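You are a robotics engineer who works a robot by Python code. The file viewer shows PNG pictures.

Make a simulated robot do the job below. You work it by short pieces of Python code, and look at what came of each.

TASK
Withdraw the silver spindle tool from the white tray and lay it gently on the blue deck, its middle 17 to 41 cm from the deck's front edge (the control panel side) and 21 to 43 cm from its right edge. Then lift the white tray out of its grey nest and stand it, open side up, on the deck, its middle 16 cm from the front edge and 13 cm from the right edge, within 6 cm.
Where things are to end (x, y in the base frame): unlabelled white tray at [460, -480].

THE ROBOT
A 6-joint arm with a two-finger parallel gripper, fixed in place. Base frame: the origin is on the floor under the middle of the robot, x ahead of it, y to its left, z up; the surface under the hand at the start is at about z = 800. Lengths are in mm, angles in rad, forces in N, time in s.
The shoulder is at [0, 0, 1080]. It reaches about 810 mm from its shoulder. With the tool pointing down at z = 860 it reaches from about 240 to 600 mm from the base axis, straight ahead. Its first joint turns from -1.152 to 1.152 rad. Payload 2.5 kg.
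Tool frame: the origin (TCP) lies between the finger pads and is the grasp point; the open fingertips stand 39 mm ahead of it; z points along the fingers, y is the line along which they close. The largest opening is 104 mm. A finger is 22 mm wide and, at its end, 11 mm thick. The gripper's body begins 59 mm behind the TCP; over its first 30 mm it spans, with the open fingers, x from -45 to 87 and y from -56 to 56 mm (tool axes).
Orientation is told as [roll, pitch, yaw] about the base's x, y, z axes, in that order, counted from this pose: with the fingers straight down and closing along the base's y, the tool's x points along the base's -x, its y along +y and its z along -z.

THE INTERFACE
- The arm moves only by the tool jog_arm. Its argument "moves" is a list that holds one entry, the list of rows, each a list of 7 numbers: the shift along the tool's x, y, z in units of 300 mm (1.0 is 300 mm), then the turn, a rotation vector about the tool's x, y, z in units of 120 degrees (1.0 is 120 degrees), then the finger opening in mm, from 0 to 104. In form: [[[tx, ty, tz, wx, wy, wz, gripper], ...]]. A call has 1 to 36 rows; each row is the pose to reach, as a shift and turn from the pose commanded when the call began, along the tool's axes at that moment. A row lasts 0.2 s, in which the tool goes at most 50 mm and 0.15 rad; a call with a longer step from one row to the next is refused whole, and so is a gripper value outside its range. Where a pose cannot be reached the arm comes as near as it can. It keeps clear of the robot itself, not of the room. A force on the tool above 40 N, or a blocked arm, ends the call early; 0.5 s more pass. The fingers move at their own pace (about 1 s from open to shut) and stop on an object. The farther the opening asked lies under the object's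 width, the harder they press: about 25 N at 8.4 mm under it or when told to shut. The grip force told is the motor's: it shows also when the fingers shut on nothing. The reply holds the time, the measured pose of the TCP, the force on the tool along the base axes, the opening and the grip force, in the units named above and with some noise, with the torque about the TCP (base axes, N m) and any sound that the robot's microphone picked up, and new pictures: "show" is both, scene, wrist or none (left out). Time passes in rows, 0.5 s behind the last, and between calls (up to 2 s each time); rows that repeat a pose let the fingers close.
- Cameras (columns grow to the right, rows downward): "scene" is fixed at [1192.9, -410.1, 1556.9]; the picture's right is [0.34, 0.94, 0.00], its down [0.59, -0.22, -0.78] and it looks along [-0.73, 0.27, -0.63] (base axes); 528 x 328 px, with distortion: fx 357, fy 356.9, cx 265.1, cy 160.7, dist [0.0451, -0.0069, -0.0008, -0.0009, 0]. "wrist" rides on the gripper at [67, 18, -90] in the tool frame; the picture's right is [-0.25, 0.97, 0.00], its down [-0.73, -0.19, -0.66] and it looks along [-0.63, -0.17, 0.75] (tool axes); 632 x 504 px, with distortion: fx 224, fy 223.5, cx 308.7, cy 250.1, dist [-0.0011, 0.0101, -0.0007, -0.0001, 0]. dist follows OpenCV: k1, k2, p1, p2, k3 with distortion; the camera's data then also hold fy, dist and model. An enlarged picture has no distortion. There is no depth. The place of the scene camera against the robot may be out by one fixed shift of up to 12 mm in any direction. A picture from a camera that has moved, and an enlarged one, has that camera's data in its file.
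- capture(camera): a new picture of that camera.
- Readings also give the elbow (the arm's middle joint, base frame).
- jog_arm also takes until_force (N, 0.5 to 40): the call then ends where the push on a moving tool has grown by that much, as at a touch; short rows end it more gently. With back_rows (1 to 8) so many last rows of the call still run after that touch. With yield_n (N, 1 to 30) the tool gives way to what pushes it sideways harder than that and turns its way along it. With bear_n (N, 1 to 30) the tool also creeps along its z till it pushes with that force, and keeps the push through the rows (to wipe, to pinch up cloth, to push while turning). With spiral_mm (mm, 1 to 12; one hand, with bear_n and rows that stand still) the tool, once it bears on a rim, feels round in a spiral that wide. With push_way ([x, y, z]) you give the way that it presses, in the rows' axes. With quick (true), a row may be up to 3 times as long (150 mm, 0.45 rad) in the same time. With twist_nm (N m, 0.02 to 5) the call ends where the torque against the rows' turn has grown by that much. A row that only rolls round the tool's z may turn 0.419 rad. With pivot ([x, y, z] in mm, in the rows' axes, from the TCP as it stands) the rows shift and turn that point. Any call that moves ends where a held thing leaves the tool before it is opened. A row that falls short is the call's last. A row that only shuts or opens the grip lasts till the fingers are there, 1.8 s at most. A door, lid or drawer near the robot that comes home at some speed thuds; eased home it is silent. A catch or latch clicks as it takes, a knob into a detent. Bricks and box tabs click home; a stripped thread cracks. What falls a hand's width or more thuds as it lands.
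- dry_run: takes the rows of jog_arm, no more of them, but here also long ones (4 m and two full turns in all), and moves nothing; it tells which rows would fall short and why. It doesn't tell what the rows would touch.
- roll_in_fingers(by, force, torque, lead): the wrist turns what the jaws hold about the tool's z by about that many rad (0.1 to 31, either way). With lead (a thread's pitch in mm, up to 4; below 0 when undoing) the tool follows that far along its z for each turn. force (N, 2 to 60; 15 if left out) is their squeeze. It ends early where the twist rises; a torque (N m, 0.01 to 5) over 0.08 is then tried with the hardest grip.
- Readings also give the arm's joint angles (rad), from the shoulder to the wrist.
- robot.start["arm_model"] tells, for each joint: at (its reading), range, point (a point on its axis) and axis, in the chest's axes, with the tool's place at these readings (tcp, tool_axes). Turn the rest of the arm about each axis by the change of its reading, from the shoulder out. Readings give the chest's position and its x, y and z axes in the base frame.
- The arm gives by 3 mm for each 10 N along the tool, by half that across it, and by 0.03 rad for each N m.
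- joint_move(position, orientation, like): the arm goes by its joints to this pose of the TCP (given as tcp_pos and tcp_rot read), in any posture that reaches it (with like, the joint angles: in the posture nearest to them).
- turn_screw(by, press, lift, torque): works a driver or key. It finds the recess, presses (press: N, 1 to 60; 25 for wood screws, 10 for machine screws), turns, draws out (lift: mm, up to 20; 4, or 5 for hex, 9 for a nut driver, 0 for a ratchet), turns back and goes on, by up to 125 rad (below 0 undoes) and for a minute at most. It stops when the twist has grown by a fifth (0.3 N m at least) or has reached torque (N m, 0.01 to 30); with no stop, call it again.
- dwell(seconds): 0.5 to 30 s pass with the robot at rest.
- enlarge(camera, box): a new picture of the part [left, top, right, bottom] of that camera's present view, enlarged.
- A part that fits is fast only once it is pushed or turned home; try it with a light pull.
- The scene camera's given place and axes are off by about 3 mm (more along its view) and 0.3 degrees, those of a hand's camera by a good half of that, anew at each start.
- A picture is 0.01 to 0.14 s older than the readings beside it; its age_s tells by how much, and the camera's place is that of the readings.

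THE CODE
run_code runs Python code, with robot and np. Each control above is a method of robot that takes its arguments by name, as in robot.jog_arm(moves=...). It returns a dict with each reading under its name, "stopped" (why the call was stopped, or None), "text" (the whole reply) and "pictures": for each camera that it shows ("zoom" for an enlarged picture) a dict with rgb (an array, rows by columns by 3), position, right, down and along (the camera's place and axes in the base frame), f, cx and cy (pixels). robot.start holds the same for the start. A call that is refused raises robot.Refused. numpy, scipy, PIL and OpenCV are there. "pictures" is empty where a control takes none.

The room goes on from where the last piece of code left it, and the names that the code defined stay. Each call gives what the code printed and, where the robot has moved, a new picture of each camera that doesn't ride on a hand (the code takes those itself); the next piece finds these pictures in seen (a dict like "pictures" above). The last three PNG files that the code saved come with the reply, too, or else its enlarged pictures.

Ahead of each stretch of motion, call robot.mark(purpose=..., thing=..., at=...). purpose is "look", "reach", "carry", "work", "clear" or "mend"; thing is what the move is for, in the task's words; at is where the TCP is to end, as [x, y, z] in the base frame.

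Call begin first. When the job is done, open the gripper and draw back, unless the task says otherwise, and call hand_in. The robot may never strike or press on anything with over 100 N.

Request:
begin()

```text
The code runs in /workdir/runs/start0.
time_s: 0.0
tcp_pos: [290.2, -236.6, 1246.8]
tcp_rot: [0.001, -0.002, -0.001]
ft_force: [0.2, 0.5, 0.7]
wrist_torque: [0.0, 0.01, -0.01]
opening: 104.1
grasp_force: 0.1
joint angles: [0.686, 0.258, 0.0, 1.182, -0.719, 2.105, -1.405]
elbow: [86.8, -70.1, 1393.8]
chest position: [1.2, 0.3, 1080.3]
chest axes: [[1.0, -0.0002, 0.0], [0.0002, 1.0, 0.0], [0.0, 0.0, 1.0]]
at 0 s; pictures: scene
```

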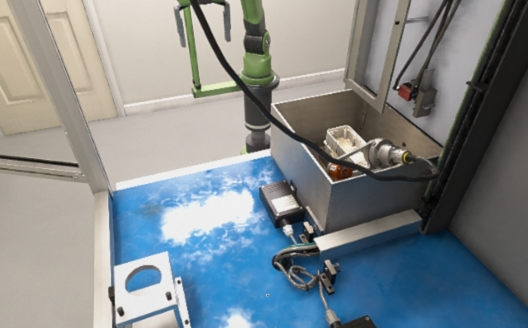

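```python
from PIL import Image
import json
print(robot.start.keys())
print(robot.start['text'])
print(robot.start['arm_model'])
def save(p,name,s=1):
    im=Image.fromarray(np.asarray(p['rgb']).astype(np.uint8))
    if s!=1: im=im.resize((int(im.width*s),int(im.height*s)),Image.LANCZOS)
    im.save(name)
r=robot.capture(camera='scene'); sc=r['pictures']['scene']; save(sc,'scene.png',3)
r=robot.capture(camera='wrist'); w0=r['pictures']['wrist']; save(w0,'wrist.png',2)
print({k:v for k,v in w0.items() if k!='rgb'})
print({k:v for k,v in sc.items() if k!='rgb'})
r=robot.enlarge(camera='scene',box=[300,100,440,200]); z=r['pictures']['zoom']; save(z,'z.png',1.5)
print({k:v for k,v in z.items() if k!='rgb'}, z['rgb'].shape)
```

```text
dict_keys(['stopped', 'text', 'time_s', 'tcp_pos', 'tcp_rot', 'ft_force', 'wrist_torque', 'opening', 'grasp_force', 'joint angles', 'elbow', 'chest position', 'chest axes', 'pictures', 'arm_model'])
time_s: 0.0
tcp_pos: [290.2, -236.6, 1246.8]
tcp_rot: [0.001, -0.002, -0.001]
ft_force: [0.2, 0.5, 0.7]
wrist_torque: [0.0, 0.01, -0.01]
opening: 104.1
grasp_force: 0.1
joint angles: [0.686, 0.258, 0.0, 1.182, -0.719, 2.105, -1.405]
elbow: [86.8, -70.1, 1393.8]
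chest position: [1.2, 0.3, 1080.3]
chest axes: [[1.0, -0.0002, 0.0], [0.0002, 1.0, 0.0], [0.0, 0.0, 1.0]]
{'at': [0.68626, 0.25761, 0.0, 1.18106, -0.71838, 2.10504, -1.40429], 'range': [[-1.11701, 1.11701], [-1.46608, 2.05949], [0.0, 0.0], [0.03491, 2.56563], [-2.86234, 2.86234], [-2.86234, 2.86234], [-3.00197, 3.00197]], 'point': [[0.0, 0.0, -115.0], [0.0, 0.0, 0.0], [19.5, -16.0, 95.7], [85.5, -70.0, 312.1], [149.0, -122.0, 350.6], [289.8, -237.4, 374.8], [289.9, -237.3, 310.8]], 'axis': [[0.0, 0.0, -1.0], [0.6336, 0.7736, 0.0], [0.0, 0.0, 0.0], [0.6336, 0.7736, 0.0], [0.7669, -0.6281, 0.1317], [0.8547, 0.1426, -0.4991], [0.001, 0.0012, -1.0]], 'slides': [False, False, False, False, False, False, False], 'tcp': [290.0, -237.1, 166.3], 'tool_axes': [[-1.0, 0.0018, -0.001], [0.0018, 1.0, 0.0012], [0.001, 0.0012, -1.0]]}
{'position': array([ 222.3, -219.4, 1336.1]), 'right': array([0.2553, 0.9669, 0.0012]), 'down': array([ 0.7288, -0.1933,  0.6569]), 'along': array([ 0.6354, -0.1669, -0.7539]), 'f': 224.0, 'cx': 308.7, 'cy': 250.1, 'fy': 223.5, 'dist': array([-0.0011,  0.0101, -0.0007, -0.0001,  0.    ]), 'model': 'radial', 'age_s': 0.026}
{'position': array([1192.9, -410.1, 1556.9]), 'right': array([0.345 , 0.9386, 0.    ]), 'down': array([ 0.5888, -0.2164, -0.7788]), 'along': array([-0.731 ,  0.2687, -0.6273]), 'f': 357.0, 'cx': 265.1, 'cy': 160.7, 'fy': 356.9, 'dist': array([ 0.0451, -0.0069, -0.0008, -0.0009,  0.    ]), 'model': 'radial', 'age_s': 0.016}
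{'position': array([1192.9, -410.1, 1556.9]), 'right': array([0.345 , 0.9386, 0.    ]), 'down': array([ 0.5888, -0.2164, -0.7788]), 'along': array([-0.731 ,  0.2687, -0.6273]), 'f': 1173.2, 'cx': -78.3, 'cy': 199.1, 'age_s': 0.016} (328, 528, 3)
at 0 s; pictures: scene.png, wrist.png, z.png
```

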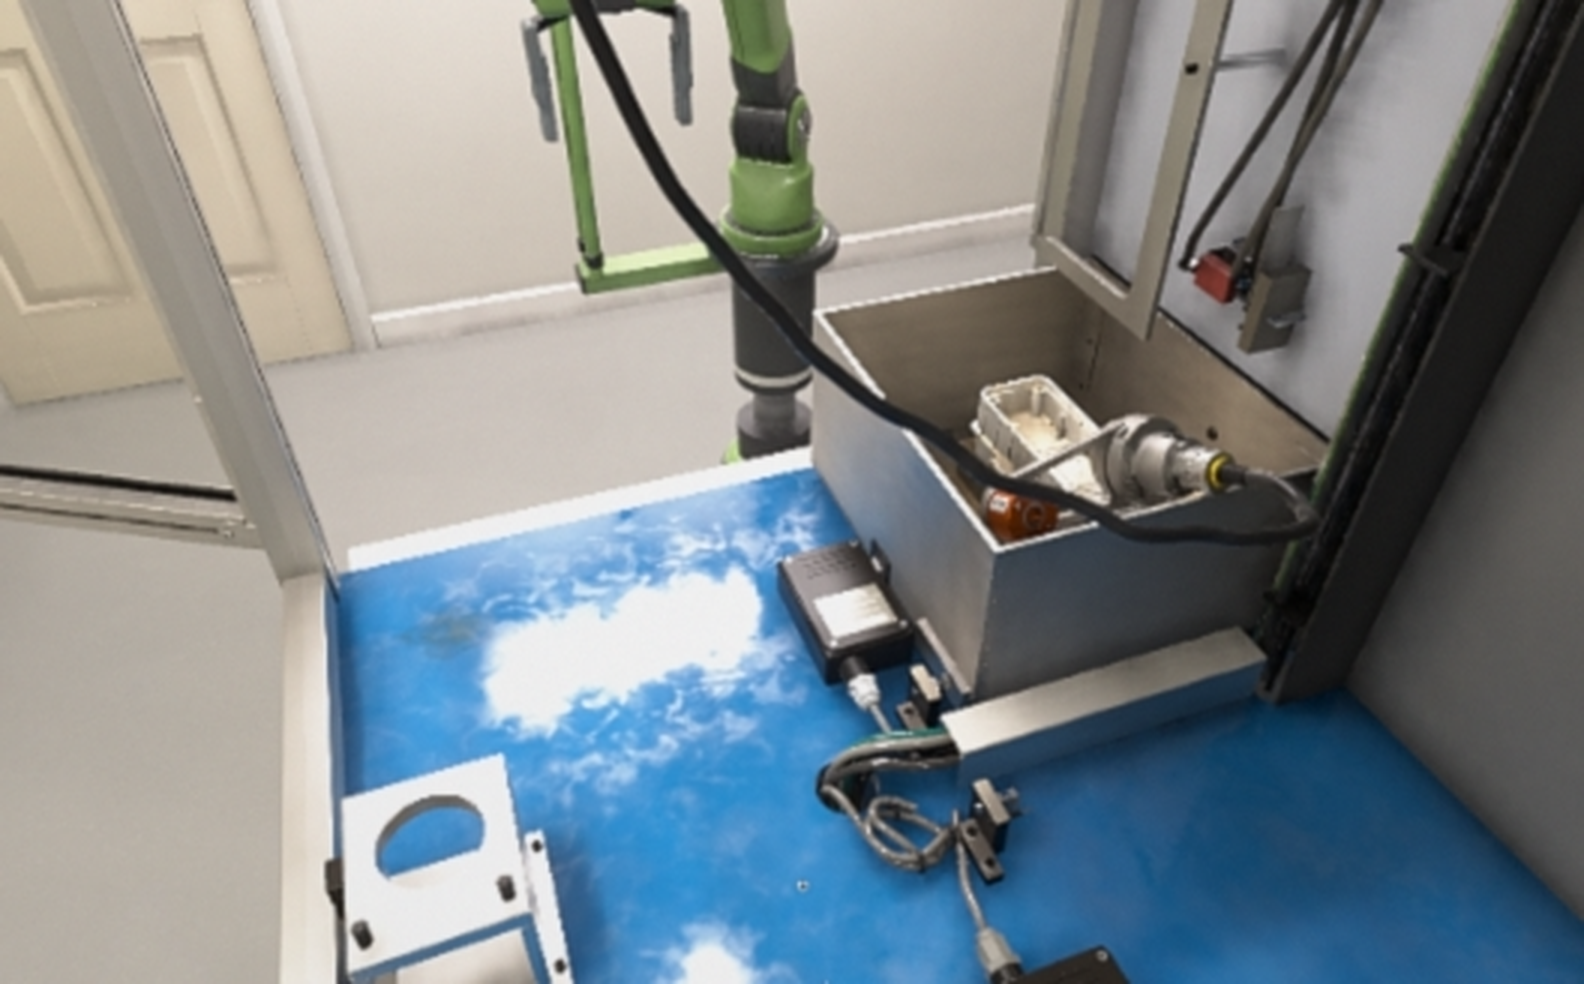

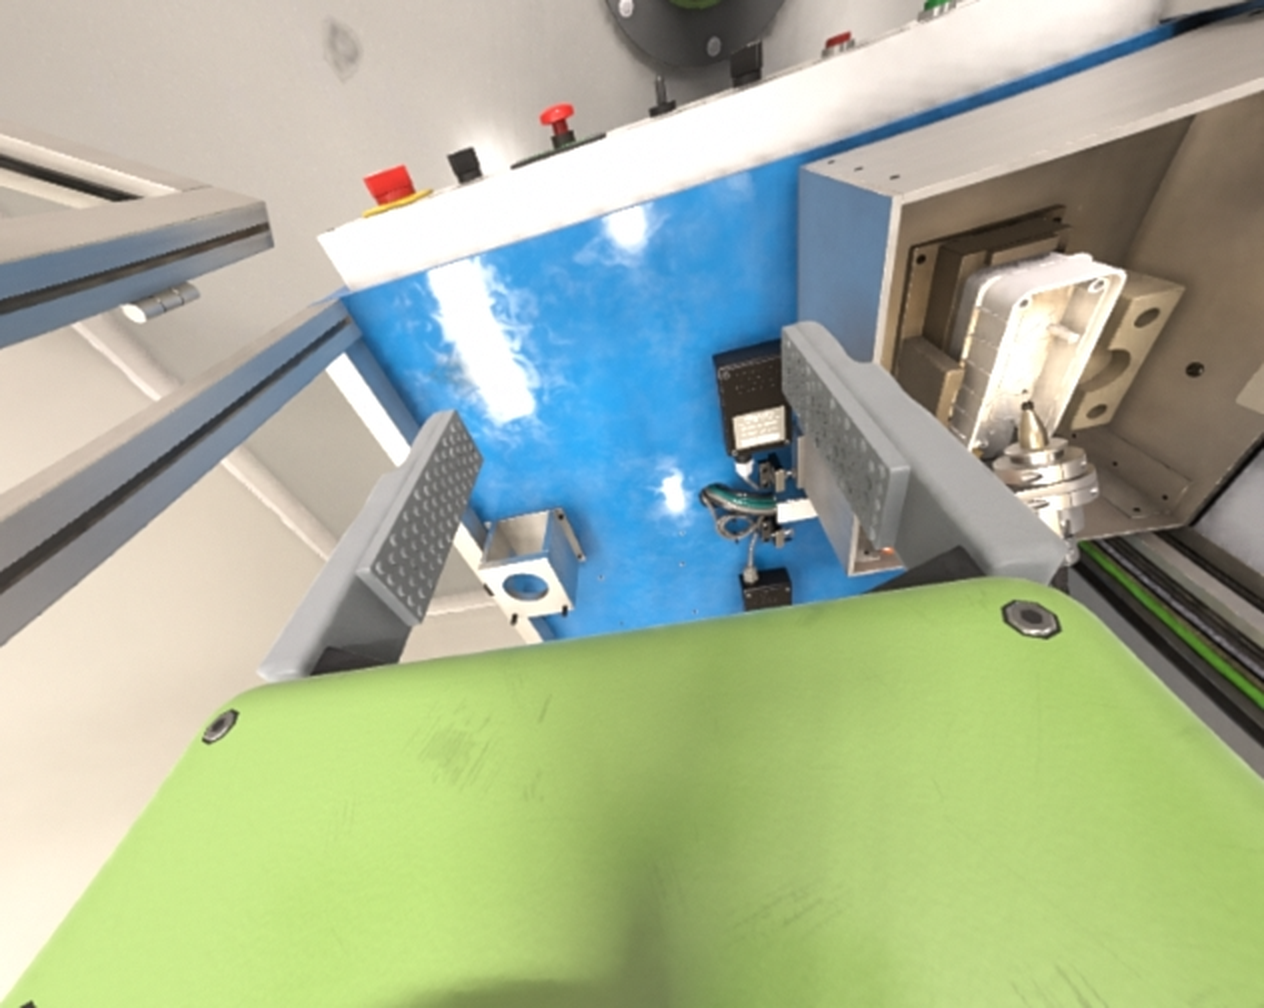

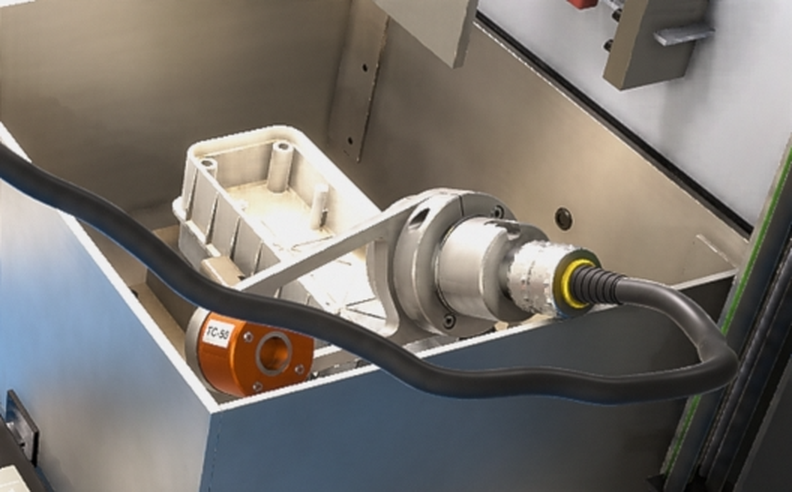

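```python
def cam(p): return {k:v for k,v in p.items() if k!='rgb'}
def zoom(c,box,name,s=2):
    r=robot.enlarge(camera=c,box=box); z=r['pictures']['zoom']; save(z,name,s); print(name,cam(z),z['rgb'].shape); return z
zs1=zoom('scene',[320,120,420,182],'zs1.png',3)
zw1=zoom('wrist',[430,90,630,300],'zw1.png',2)
zw2=zoom('wrist',[465,185,575,290],'zw2.png',2)
```

```text
zs1.png {'position': array([1192.9, -410.1, 1556.9]), 'right': array([0.345 , 0.9386, 0.    ]), 'down': array([ 0.5888, -0.2164, -0.7788]), 'along': array([-0.731 ,  0.2687, -0.6273]), 'f': 1893.0, 'cx': -289.3, 'cy': 215.4, 'age_s': 0.016} (328, 528, 3)
zw1.png {'position': array([ 222.3, -219.4, 1336.1]), 'right': array([0.2553, 0.9669, 0.0012]), 'down': array([ 0.7288, -0.1933,  0.6569]), 'along': array([ 0.6354, -0.1669, -0.7539]), 'f': 539.5, 'cx': -130.3, 'cy': 383.7, 'age_s': 0.026} (504, 632, 3)
zw2.png {'position': array([ 222.3, -219.4, 1336.1]), 'right': array([0.2553, 0.9669, 0.0012]), 'down': array([ 0.7288, -0.1933,  0.6569]), 'along': array([ 0.6354, -0.1669, -0.7539]), 'f': 1075.8, 'cx': -687.0, 'cy': 311.9, 'age_s': 0.026} (504, 632, 3)
at 0 s; pictures: zs1.png, zw1.png, zw2.png
```

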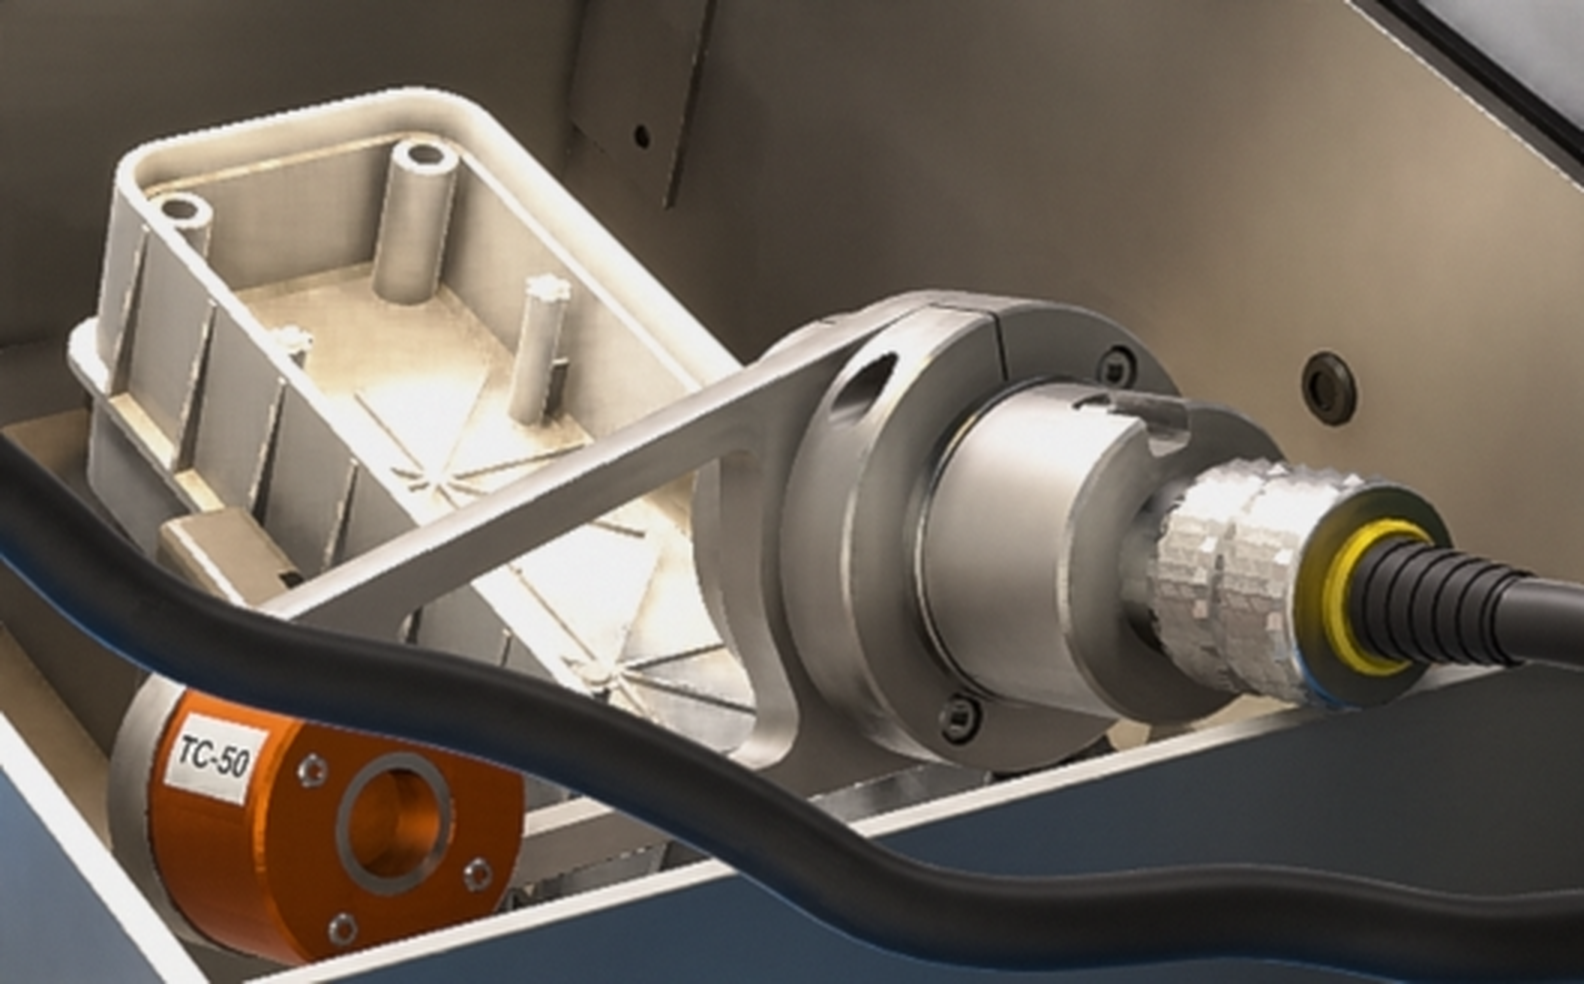

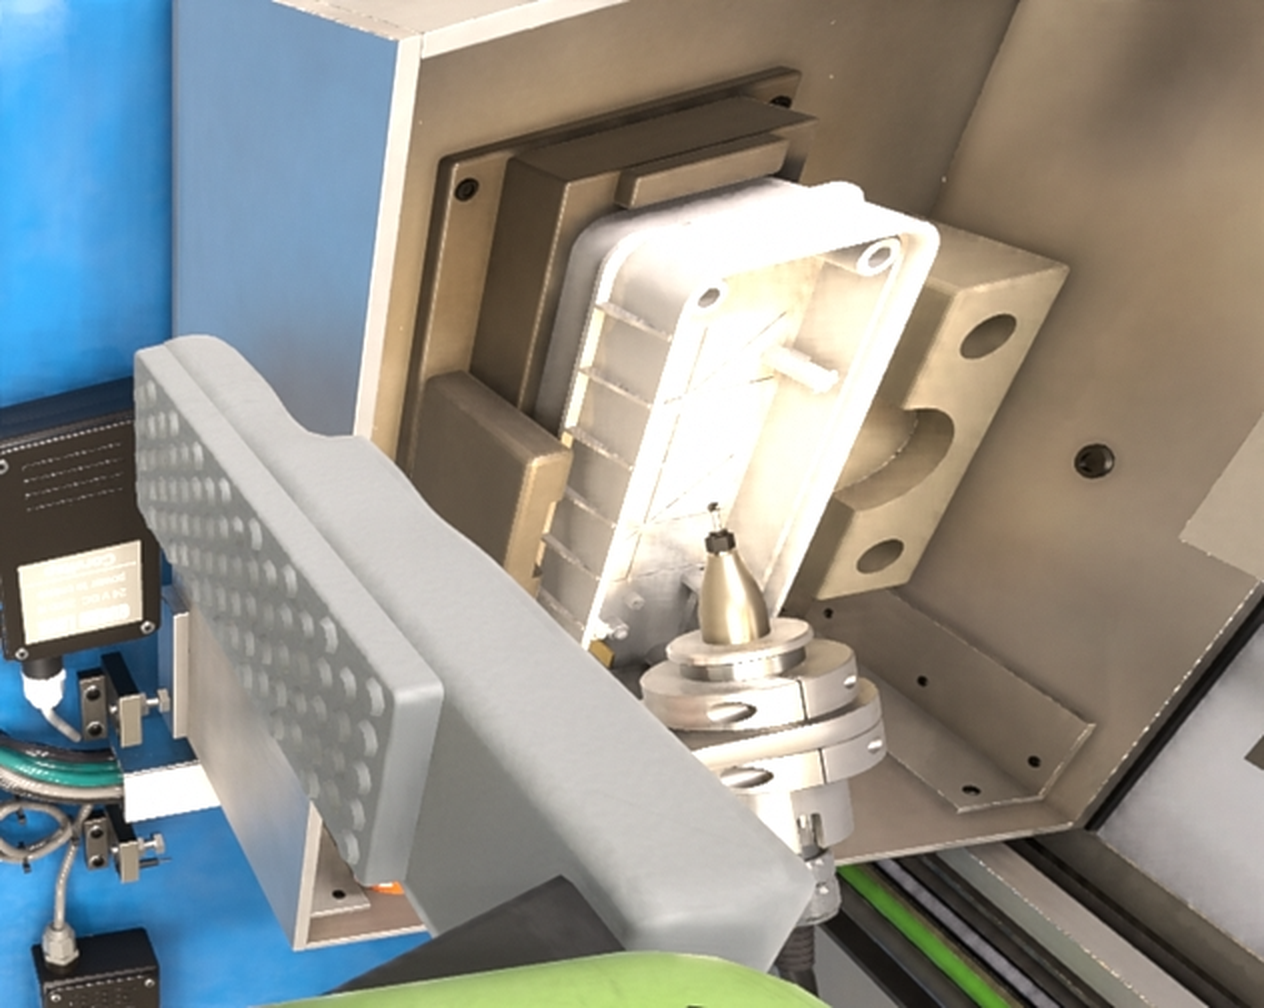

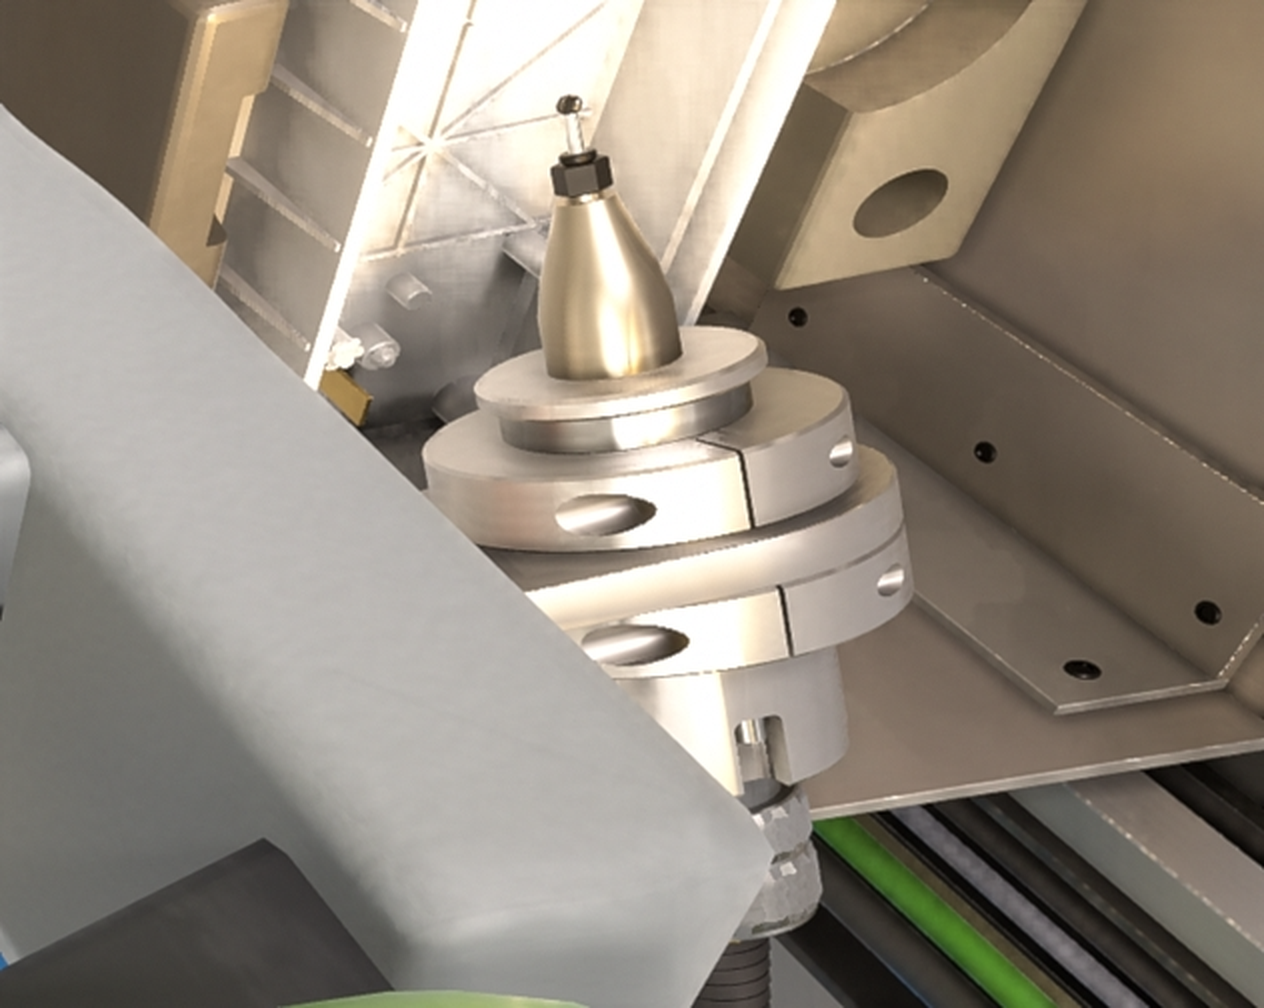

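```python
import cv2
np.set_printoptions(precision=1,suppress=True)
def ray(p,uv,s=1):
    u=(uv[0]+0.5)/s-0.5; v=(uv[1]+0.5)/s-0.5
    fx=p['f']; fy=p.get('fy',fx)
    if 'dist' in p:
        K=np.array([[fx,0,p['cx']],[0,fy,p['cy']],[0,0,1]])
        x,y=cv2.undistortPoints(np.array([[[u,v]]],float),K,np.array(p['dist'],float))[0,0]
    else: x=(u-p['cx'])/fx; y=(v-p['cy'])/fy
    d=np.array(p['along'])+x*np.array(p['right'])+y*np.array(p['down'])
    return np.array(p['position'],float), d/np.linalg.norm(d)
def tri(*rs):
    A=np.zeros((3,3));b=np.zeros(3)
    for o,d in rs:
        M=np.eye(3)-np.outer(d,d);A+=M;b+=M@o
    X=np.linalg.solve(A,b)
    return X,[round(float(np.linalg.norm(np.cross(X-o,d))),1) for o,d in rs]
def onz(r,z): o,d=r; return o+d*(z-o[2])/d[2]
def proj(p,X,s=1):
    X=np.atleast_2d(X)-np.array(p['position'])
    c=np.stack([X@np.array(p['right']),X@np.array(p['down']),X@np.array(p['along'])],1)
    fx=p['f']; fy=p.get('fy',fx)
    K=np.array([[fx,0,p['cx']],[0,fy,p['cy']],[0,0,1]],float)
    uv=cv2.projectPoints(c,np.zeros(3),np.zeros(3),K,np.array(p.get('dist',np.zeros(5)),float))[0][:,0]
    return (uv+0.5)*s-0.5
for n,a,b in [('bossA',ray(zs1,(181,208),3),ray(zw1,(709,297),2)),
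 ('bossB',ray(zs1,(425,154),3),ray(zw1,(877,257),2)),
 ('post',ray(zs1,(548,288),3),ray(zw1,(829,380),2)),
 ('wallbolt',ray(zs1,(1329,388),3),ray(zw1,(1094,461),2)),
 ('slit top',ray(zs1,(997,316),3),ray(zw2,(789,656),2)),
 ('slit low',ray(zs1,(927,305),3),ray(zw2,(779,586),2)),
 ('ring hole',ray(zs1,(865,390),3),ray(zw2,(635,645),2)),
 ('notch corner',ray(zs1,(1143,420),3),ray(zw2,(740,795),2)),
 ('box near',ray(sc,(997,550),3),ray(zw1,(297,947),2)),
 ('box front',ray(sc,(818,313),3),ray(zw1,(405,40),2)),
 ('door corner',ray(sc,(1144,340),3),ray(zw1,(1181,540),2)),
 ('blackbox screw',ray(sc,(902,627),3),ray(zw1,(148,627),2)),
 ('deck screw',ray(sc,(802,885),3),ray(w0,(681,534),2)),
 ('stand corner',ray(sc,(503,756),3),ray(w0,(547,555),2)),
 ('stand corner2',ray(sc,(343,799),3),ray(w0,(480,570),2)),
 ('deck corner',ray(sc,(349,550),3),ray(w0,(318,236),2)),
 ('box foot',ray(sc,(812,466),3),ray(w0,(802,166),2)),
 ]:
    print(n,*tri(a,b))
zs2=zoom('scene',[150,0,330,112],'zs2.png',3)
zs3=zoom('scene',[330,0,528,123],'zs3.png',3)
zs4=zoom('scene',[80,140,360,328],'zs4.png',3)
```

```text
bossA [428.2  79.2 946.7] [3.3, 3.3]
bossB [428.5 131.3 946.5] [3.8, 3.8]
post [473.2 132.1 945.1] [3.1, 3.1]
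wallbolt [542.6 255.1 937.3] [4.4, 4.4]
slit top [ 602.1  121.  1026.5] [4.3, 4.3]
slit low [ 588.3  118.7 1020.2] [4.1, 4.1]
ring hole [ 601.4   99.2 1017.5] [3.8, 3.8]
notch corner [ 638.1  121.7 1030.6] [4.4, 4.4]
box near [ 680.4  -62.1 1005.4] [3.0, 3.0]
box front [ 305.3  -63.1 1008.7] [2.9, 2.9]
door corner [ 502.9  181.3 1035.3] [4.5, 4.5]
blackbox screw [593.6 -88.3 847. ] [0.5, 0.5]
deck screw [ 773.5 -252.5  801.1] [1.2, 1.2]
stand corner [ 659.5 -441.1  904.9] [1.9, 1.9]
stand corner2 [ 661.8 -548.1  908.7] [4.0, 4.0]
deck corner [ 239.4 -559.4  785.1] [3.3, 3.3]
box foot [305.  -64.  814.7] [0.8, 0.8]
zs2.png {'position': array([1192.9, -410.1, 1556.9]), 'right': array([0.3, 0.9, 0. ]), 'down': array([ 0.6, -0.2, -0.8]), 'along': array([-0.7,  0.3, -0.6]), 'f': 1051.8, 'cx': 337.0, 'cy': 469.8, 'age_s': 0.016} (328, 528, 3)
zs3.png {'position': array([1192.9, -410.1, 1556.9]), 'right': array([0.3, 0.9, 0. ]), 'down': array([ 0.6, -0.2, -0.8]), 'along': array([-0.7,  0.3, -0.6]), 'f': 958.6, 'cx': -168.4, 'cy': 427.0, 'age_s': 0.016} (328, 528, 3)
zs4.png {'position': array([1192.9, -410.1, 1556.9]), 'right': array([0.3, 0.9, 0. ]), 'down': array([ 0.6, -0.2, -0.8]), 'along': array([-0.7,  0.3, -0.6]), 'f': 628.8, 'cx': 341.5, 'cy': 36.3, 'age_s': 0.016} (328, 528, 3)
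at 0 s; pictures: zs2.png, zs3.png, zs4.png
```

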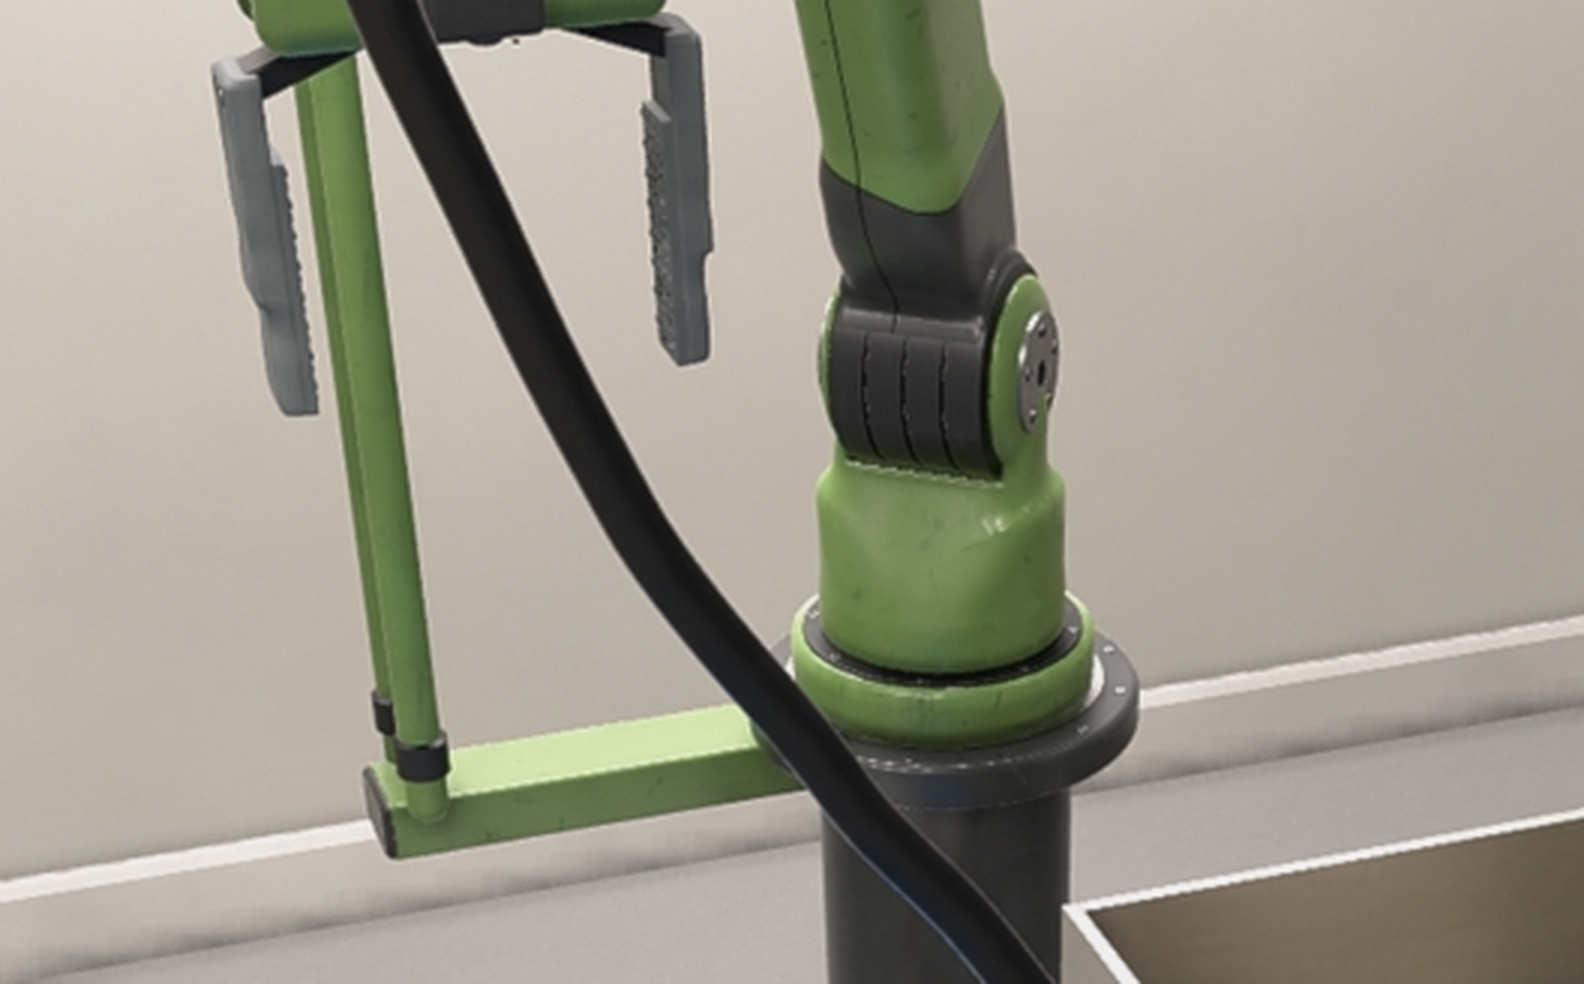

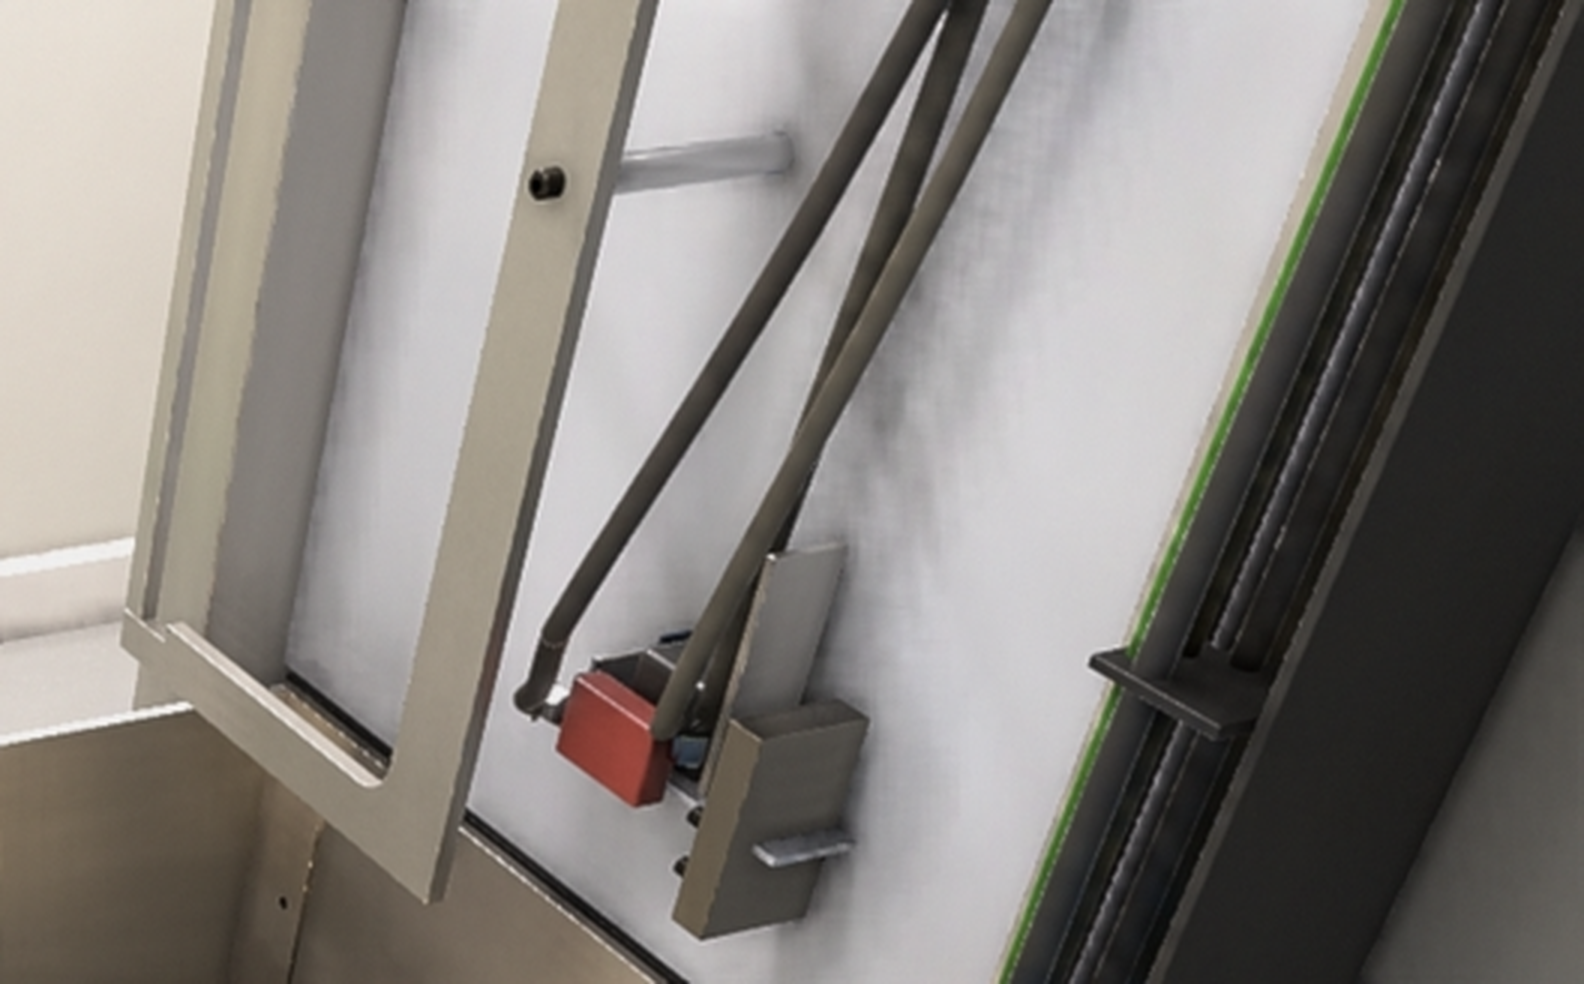

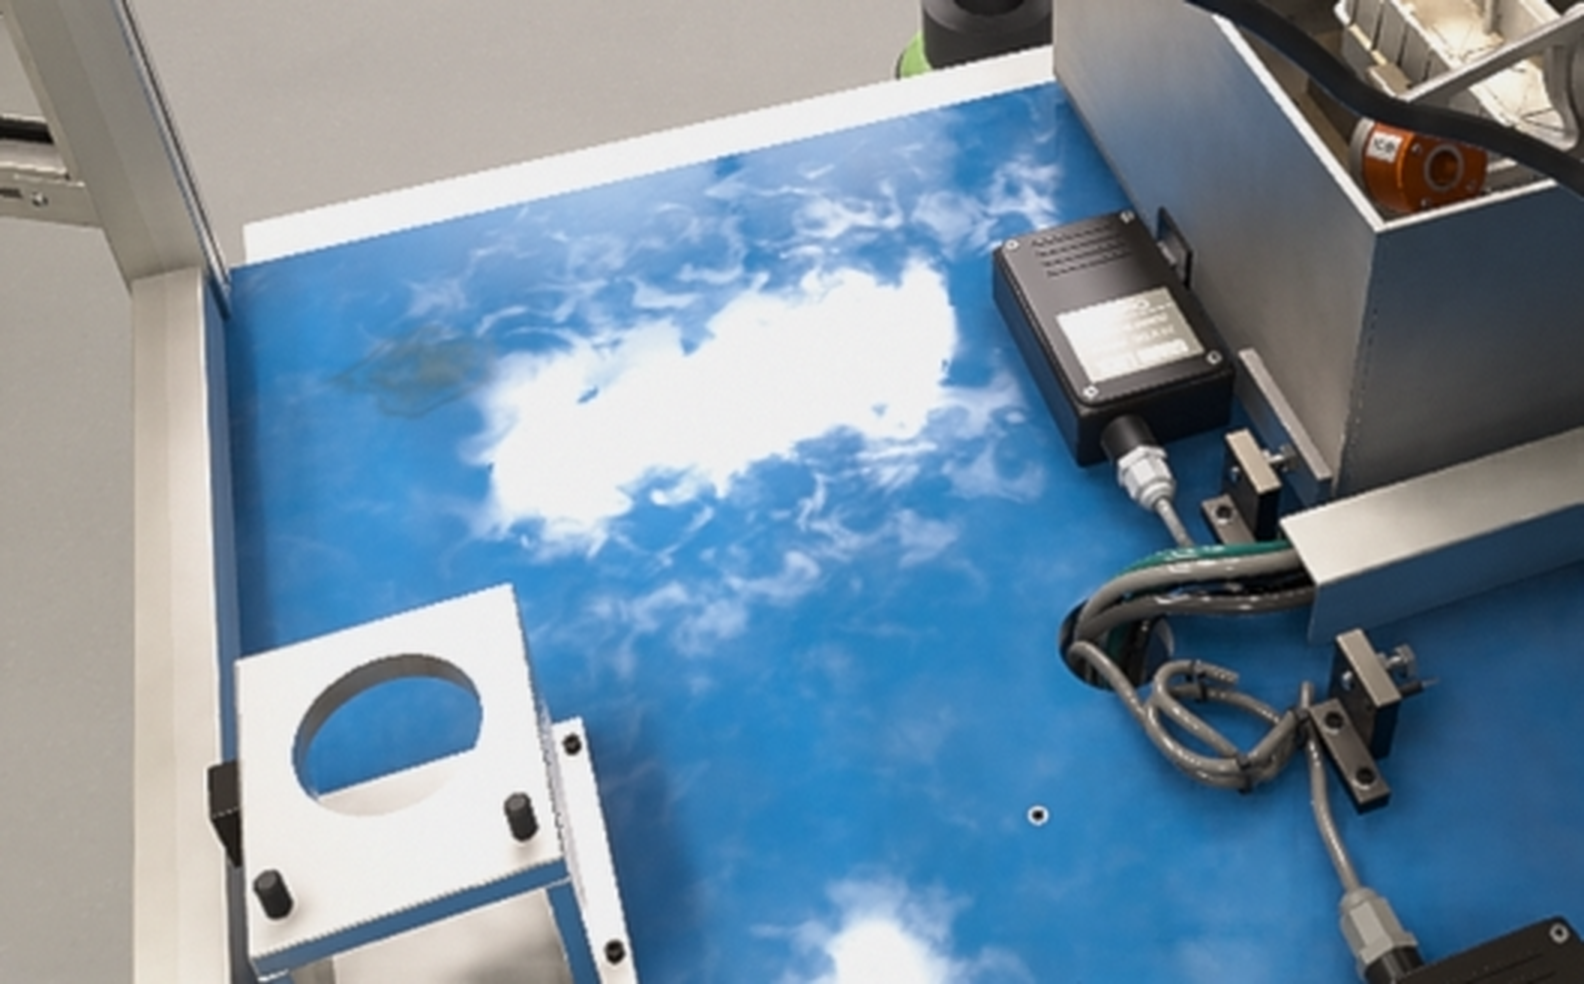

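```python
from scipy.optimize import least_squares
from scipy.spatial.transform import Rotation as Rot
np.set_printoptions(precision=3,suppress=True)
def adj(p,d):
    q=dict(p); R=Rot.from_rotvec(d[3:6]).as_matrix()
    q['position']=np.array(p['position'])+d[:3]
    for k in ('right','down','along'): q[k]=R@np.array(p[k])
    return q
tips=np.array([[301.2,-288.6,1207.8],[301.2,-299.6,1207.8],[301.2,-184.6,1207.8],[301.2,-173.6,1207.8],[0,0,1080]])
print(proj(zs2,tips,3))
print(proj(w0,np.array([[301.2,-288.6,1207.8],[279.2,-288.6,1207.8],[301.2,-184.6,1207.8],[279.2,-184.6,1207.8]]),2))
zs5=zoom('scene',[160,0,248,55],'zs5.png',3)
zw3=zoom('wrist',[130,130,500,340],'zw3.png',2.5)
zs6=zoom('scene',[350,125,438,180],'zs6.png',3)
```

```text
[[335.857 434.424]
 [297.461 439.561]
 [686.836 387.462]
 [722.732 382.659]
 [946.421 376.837]]
[[485.177 462.847]
 [454.853 409.502]
 [788.328 394.411]
 [787.361 326.168]]
zs5.png {'position': array([1192.9, -410.1, 1556.9]), 'right': array([0.345, 0.939, 0.   ]), 'down': array([ 0.589, -0.216, -0.779]), 'along': array([-0.731,  0.269, -0.627]), 'f': 2156.5, 'cx': 629.6, 'cy': 961.2, 'age_s': 0.016} (328, 528, 3)
zw3.png {'position': array([ 222.3, -219.4, 1336.1]), 'right': array([0.255, 0.967, 0.001]), 'down': array([ 0.729, -0.193,  0.657]), 'along': array([ 0.635, -0.167, -0.754]), 'f': 384.1, 'cx': 305.3, 'cy': 277.8, 'age_s': 0.026} (504, 632, 3)
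zs6.png {'position': array([1192.9, -410.1, 1556.9]), 'right': array([0.345, 0.939, 0.   ]), 'down': array([ 0.589, -0.216, -0.779]), 'along': array([-0.731,  0.269, -0.627]), 'f': 2137.1, 'cx': -502.7, 'cy': 213.1, 'age_s': 0.016} (328, 528, 3)
at 0 s; pictures: zs5.png, zw3.png, zs6.png
```

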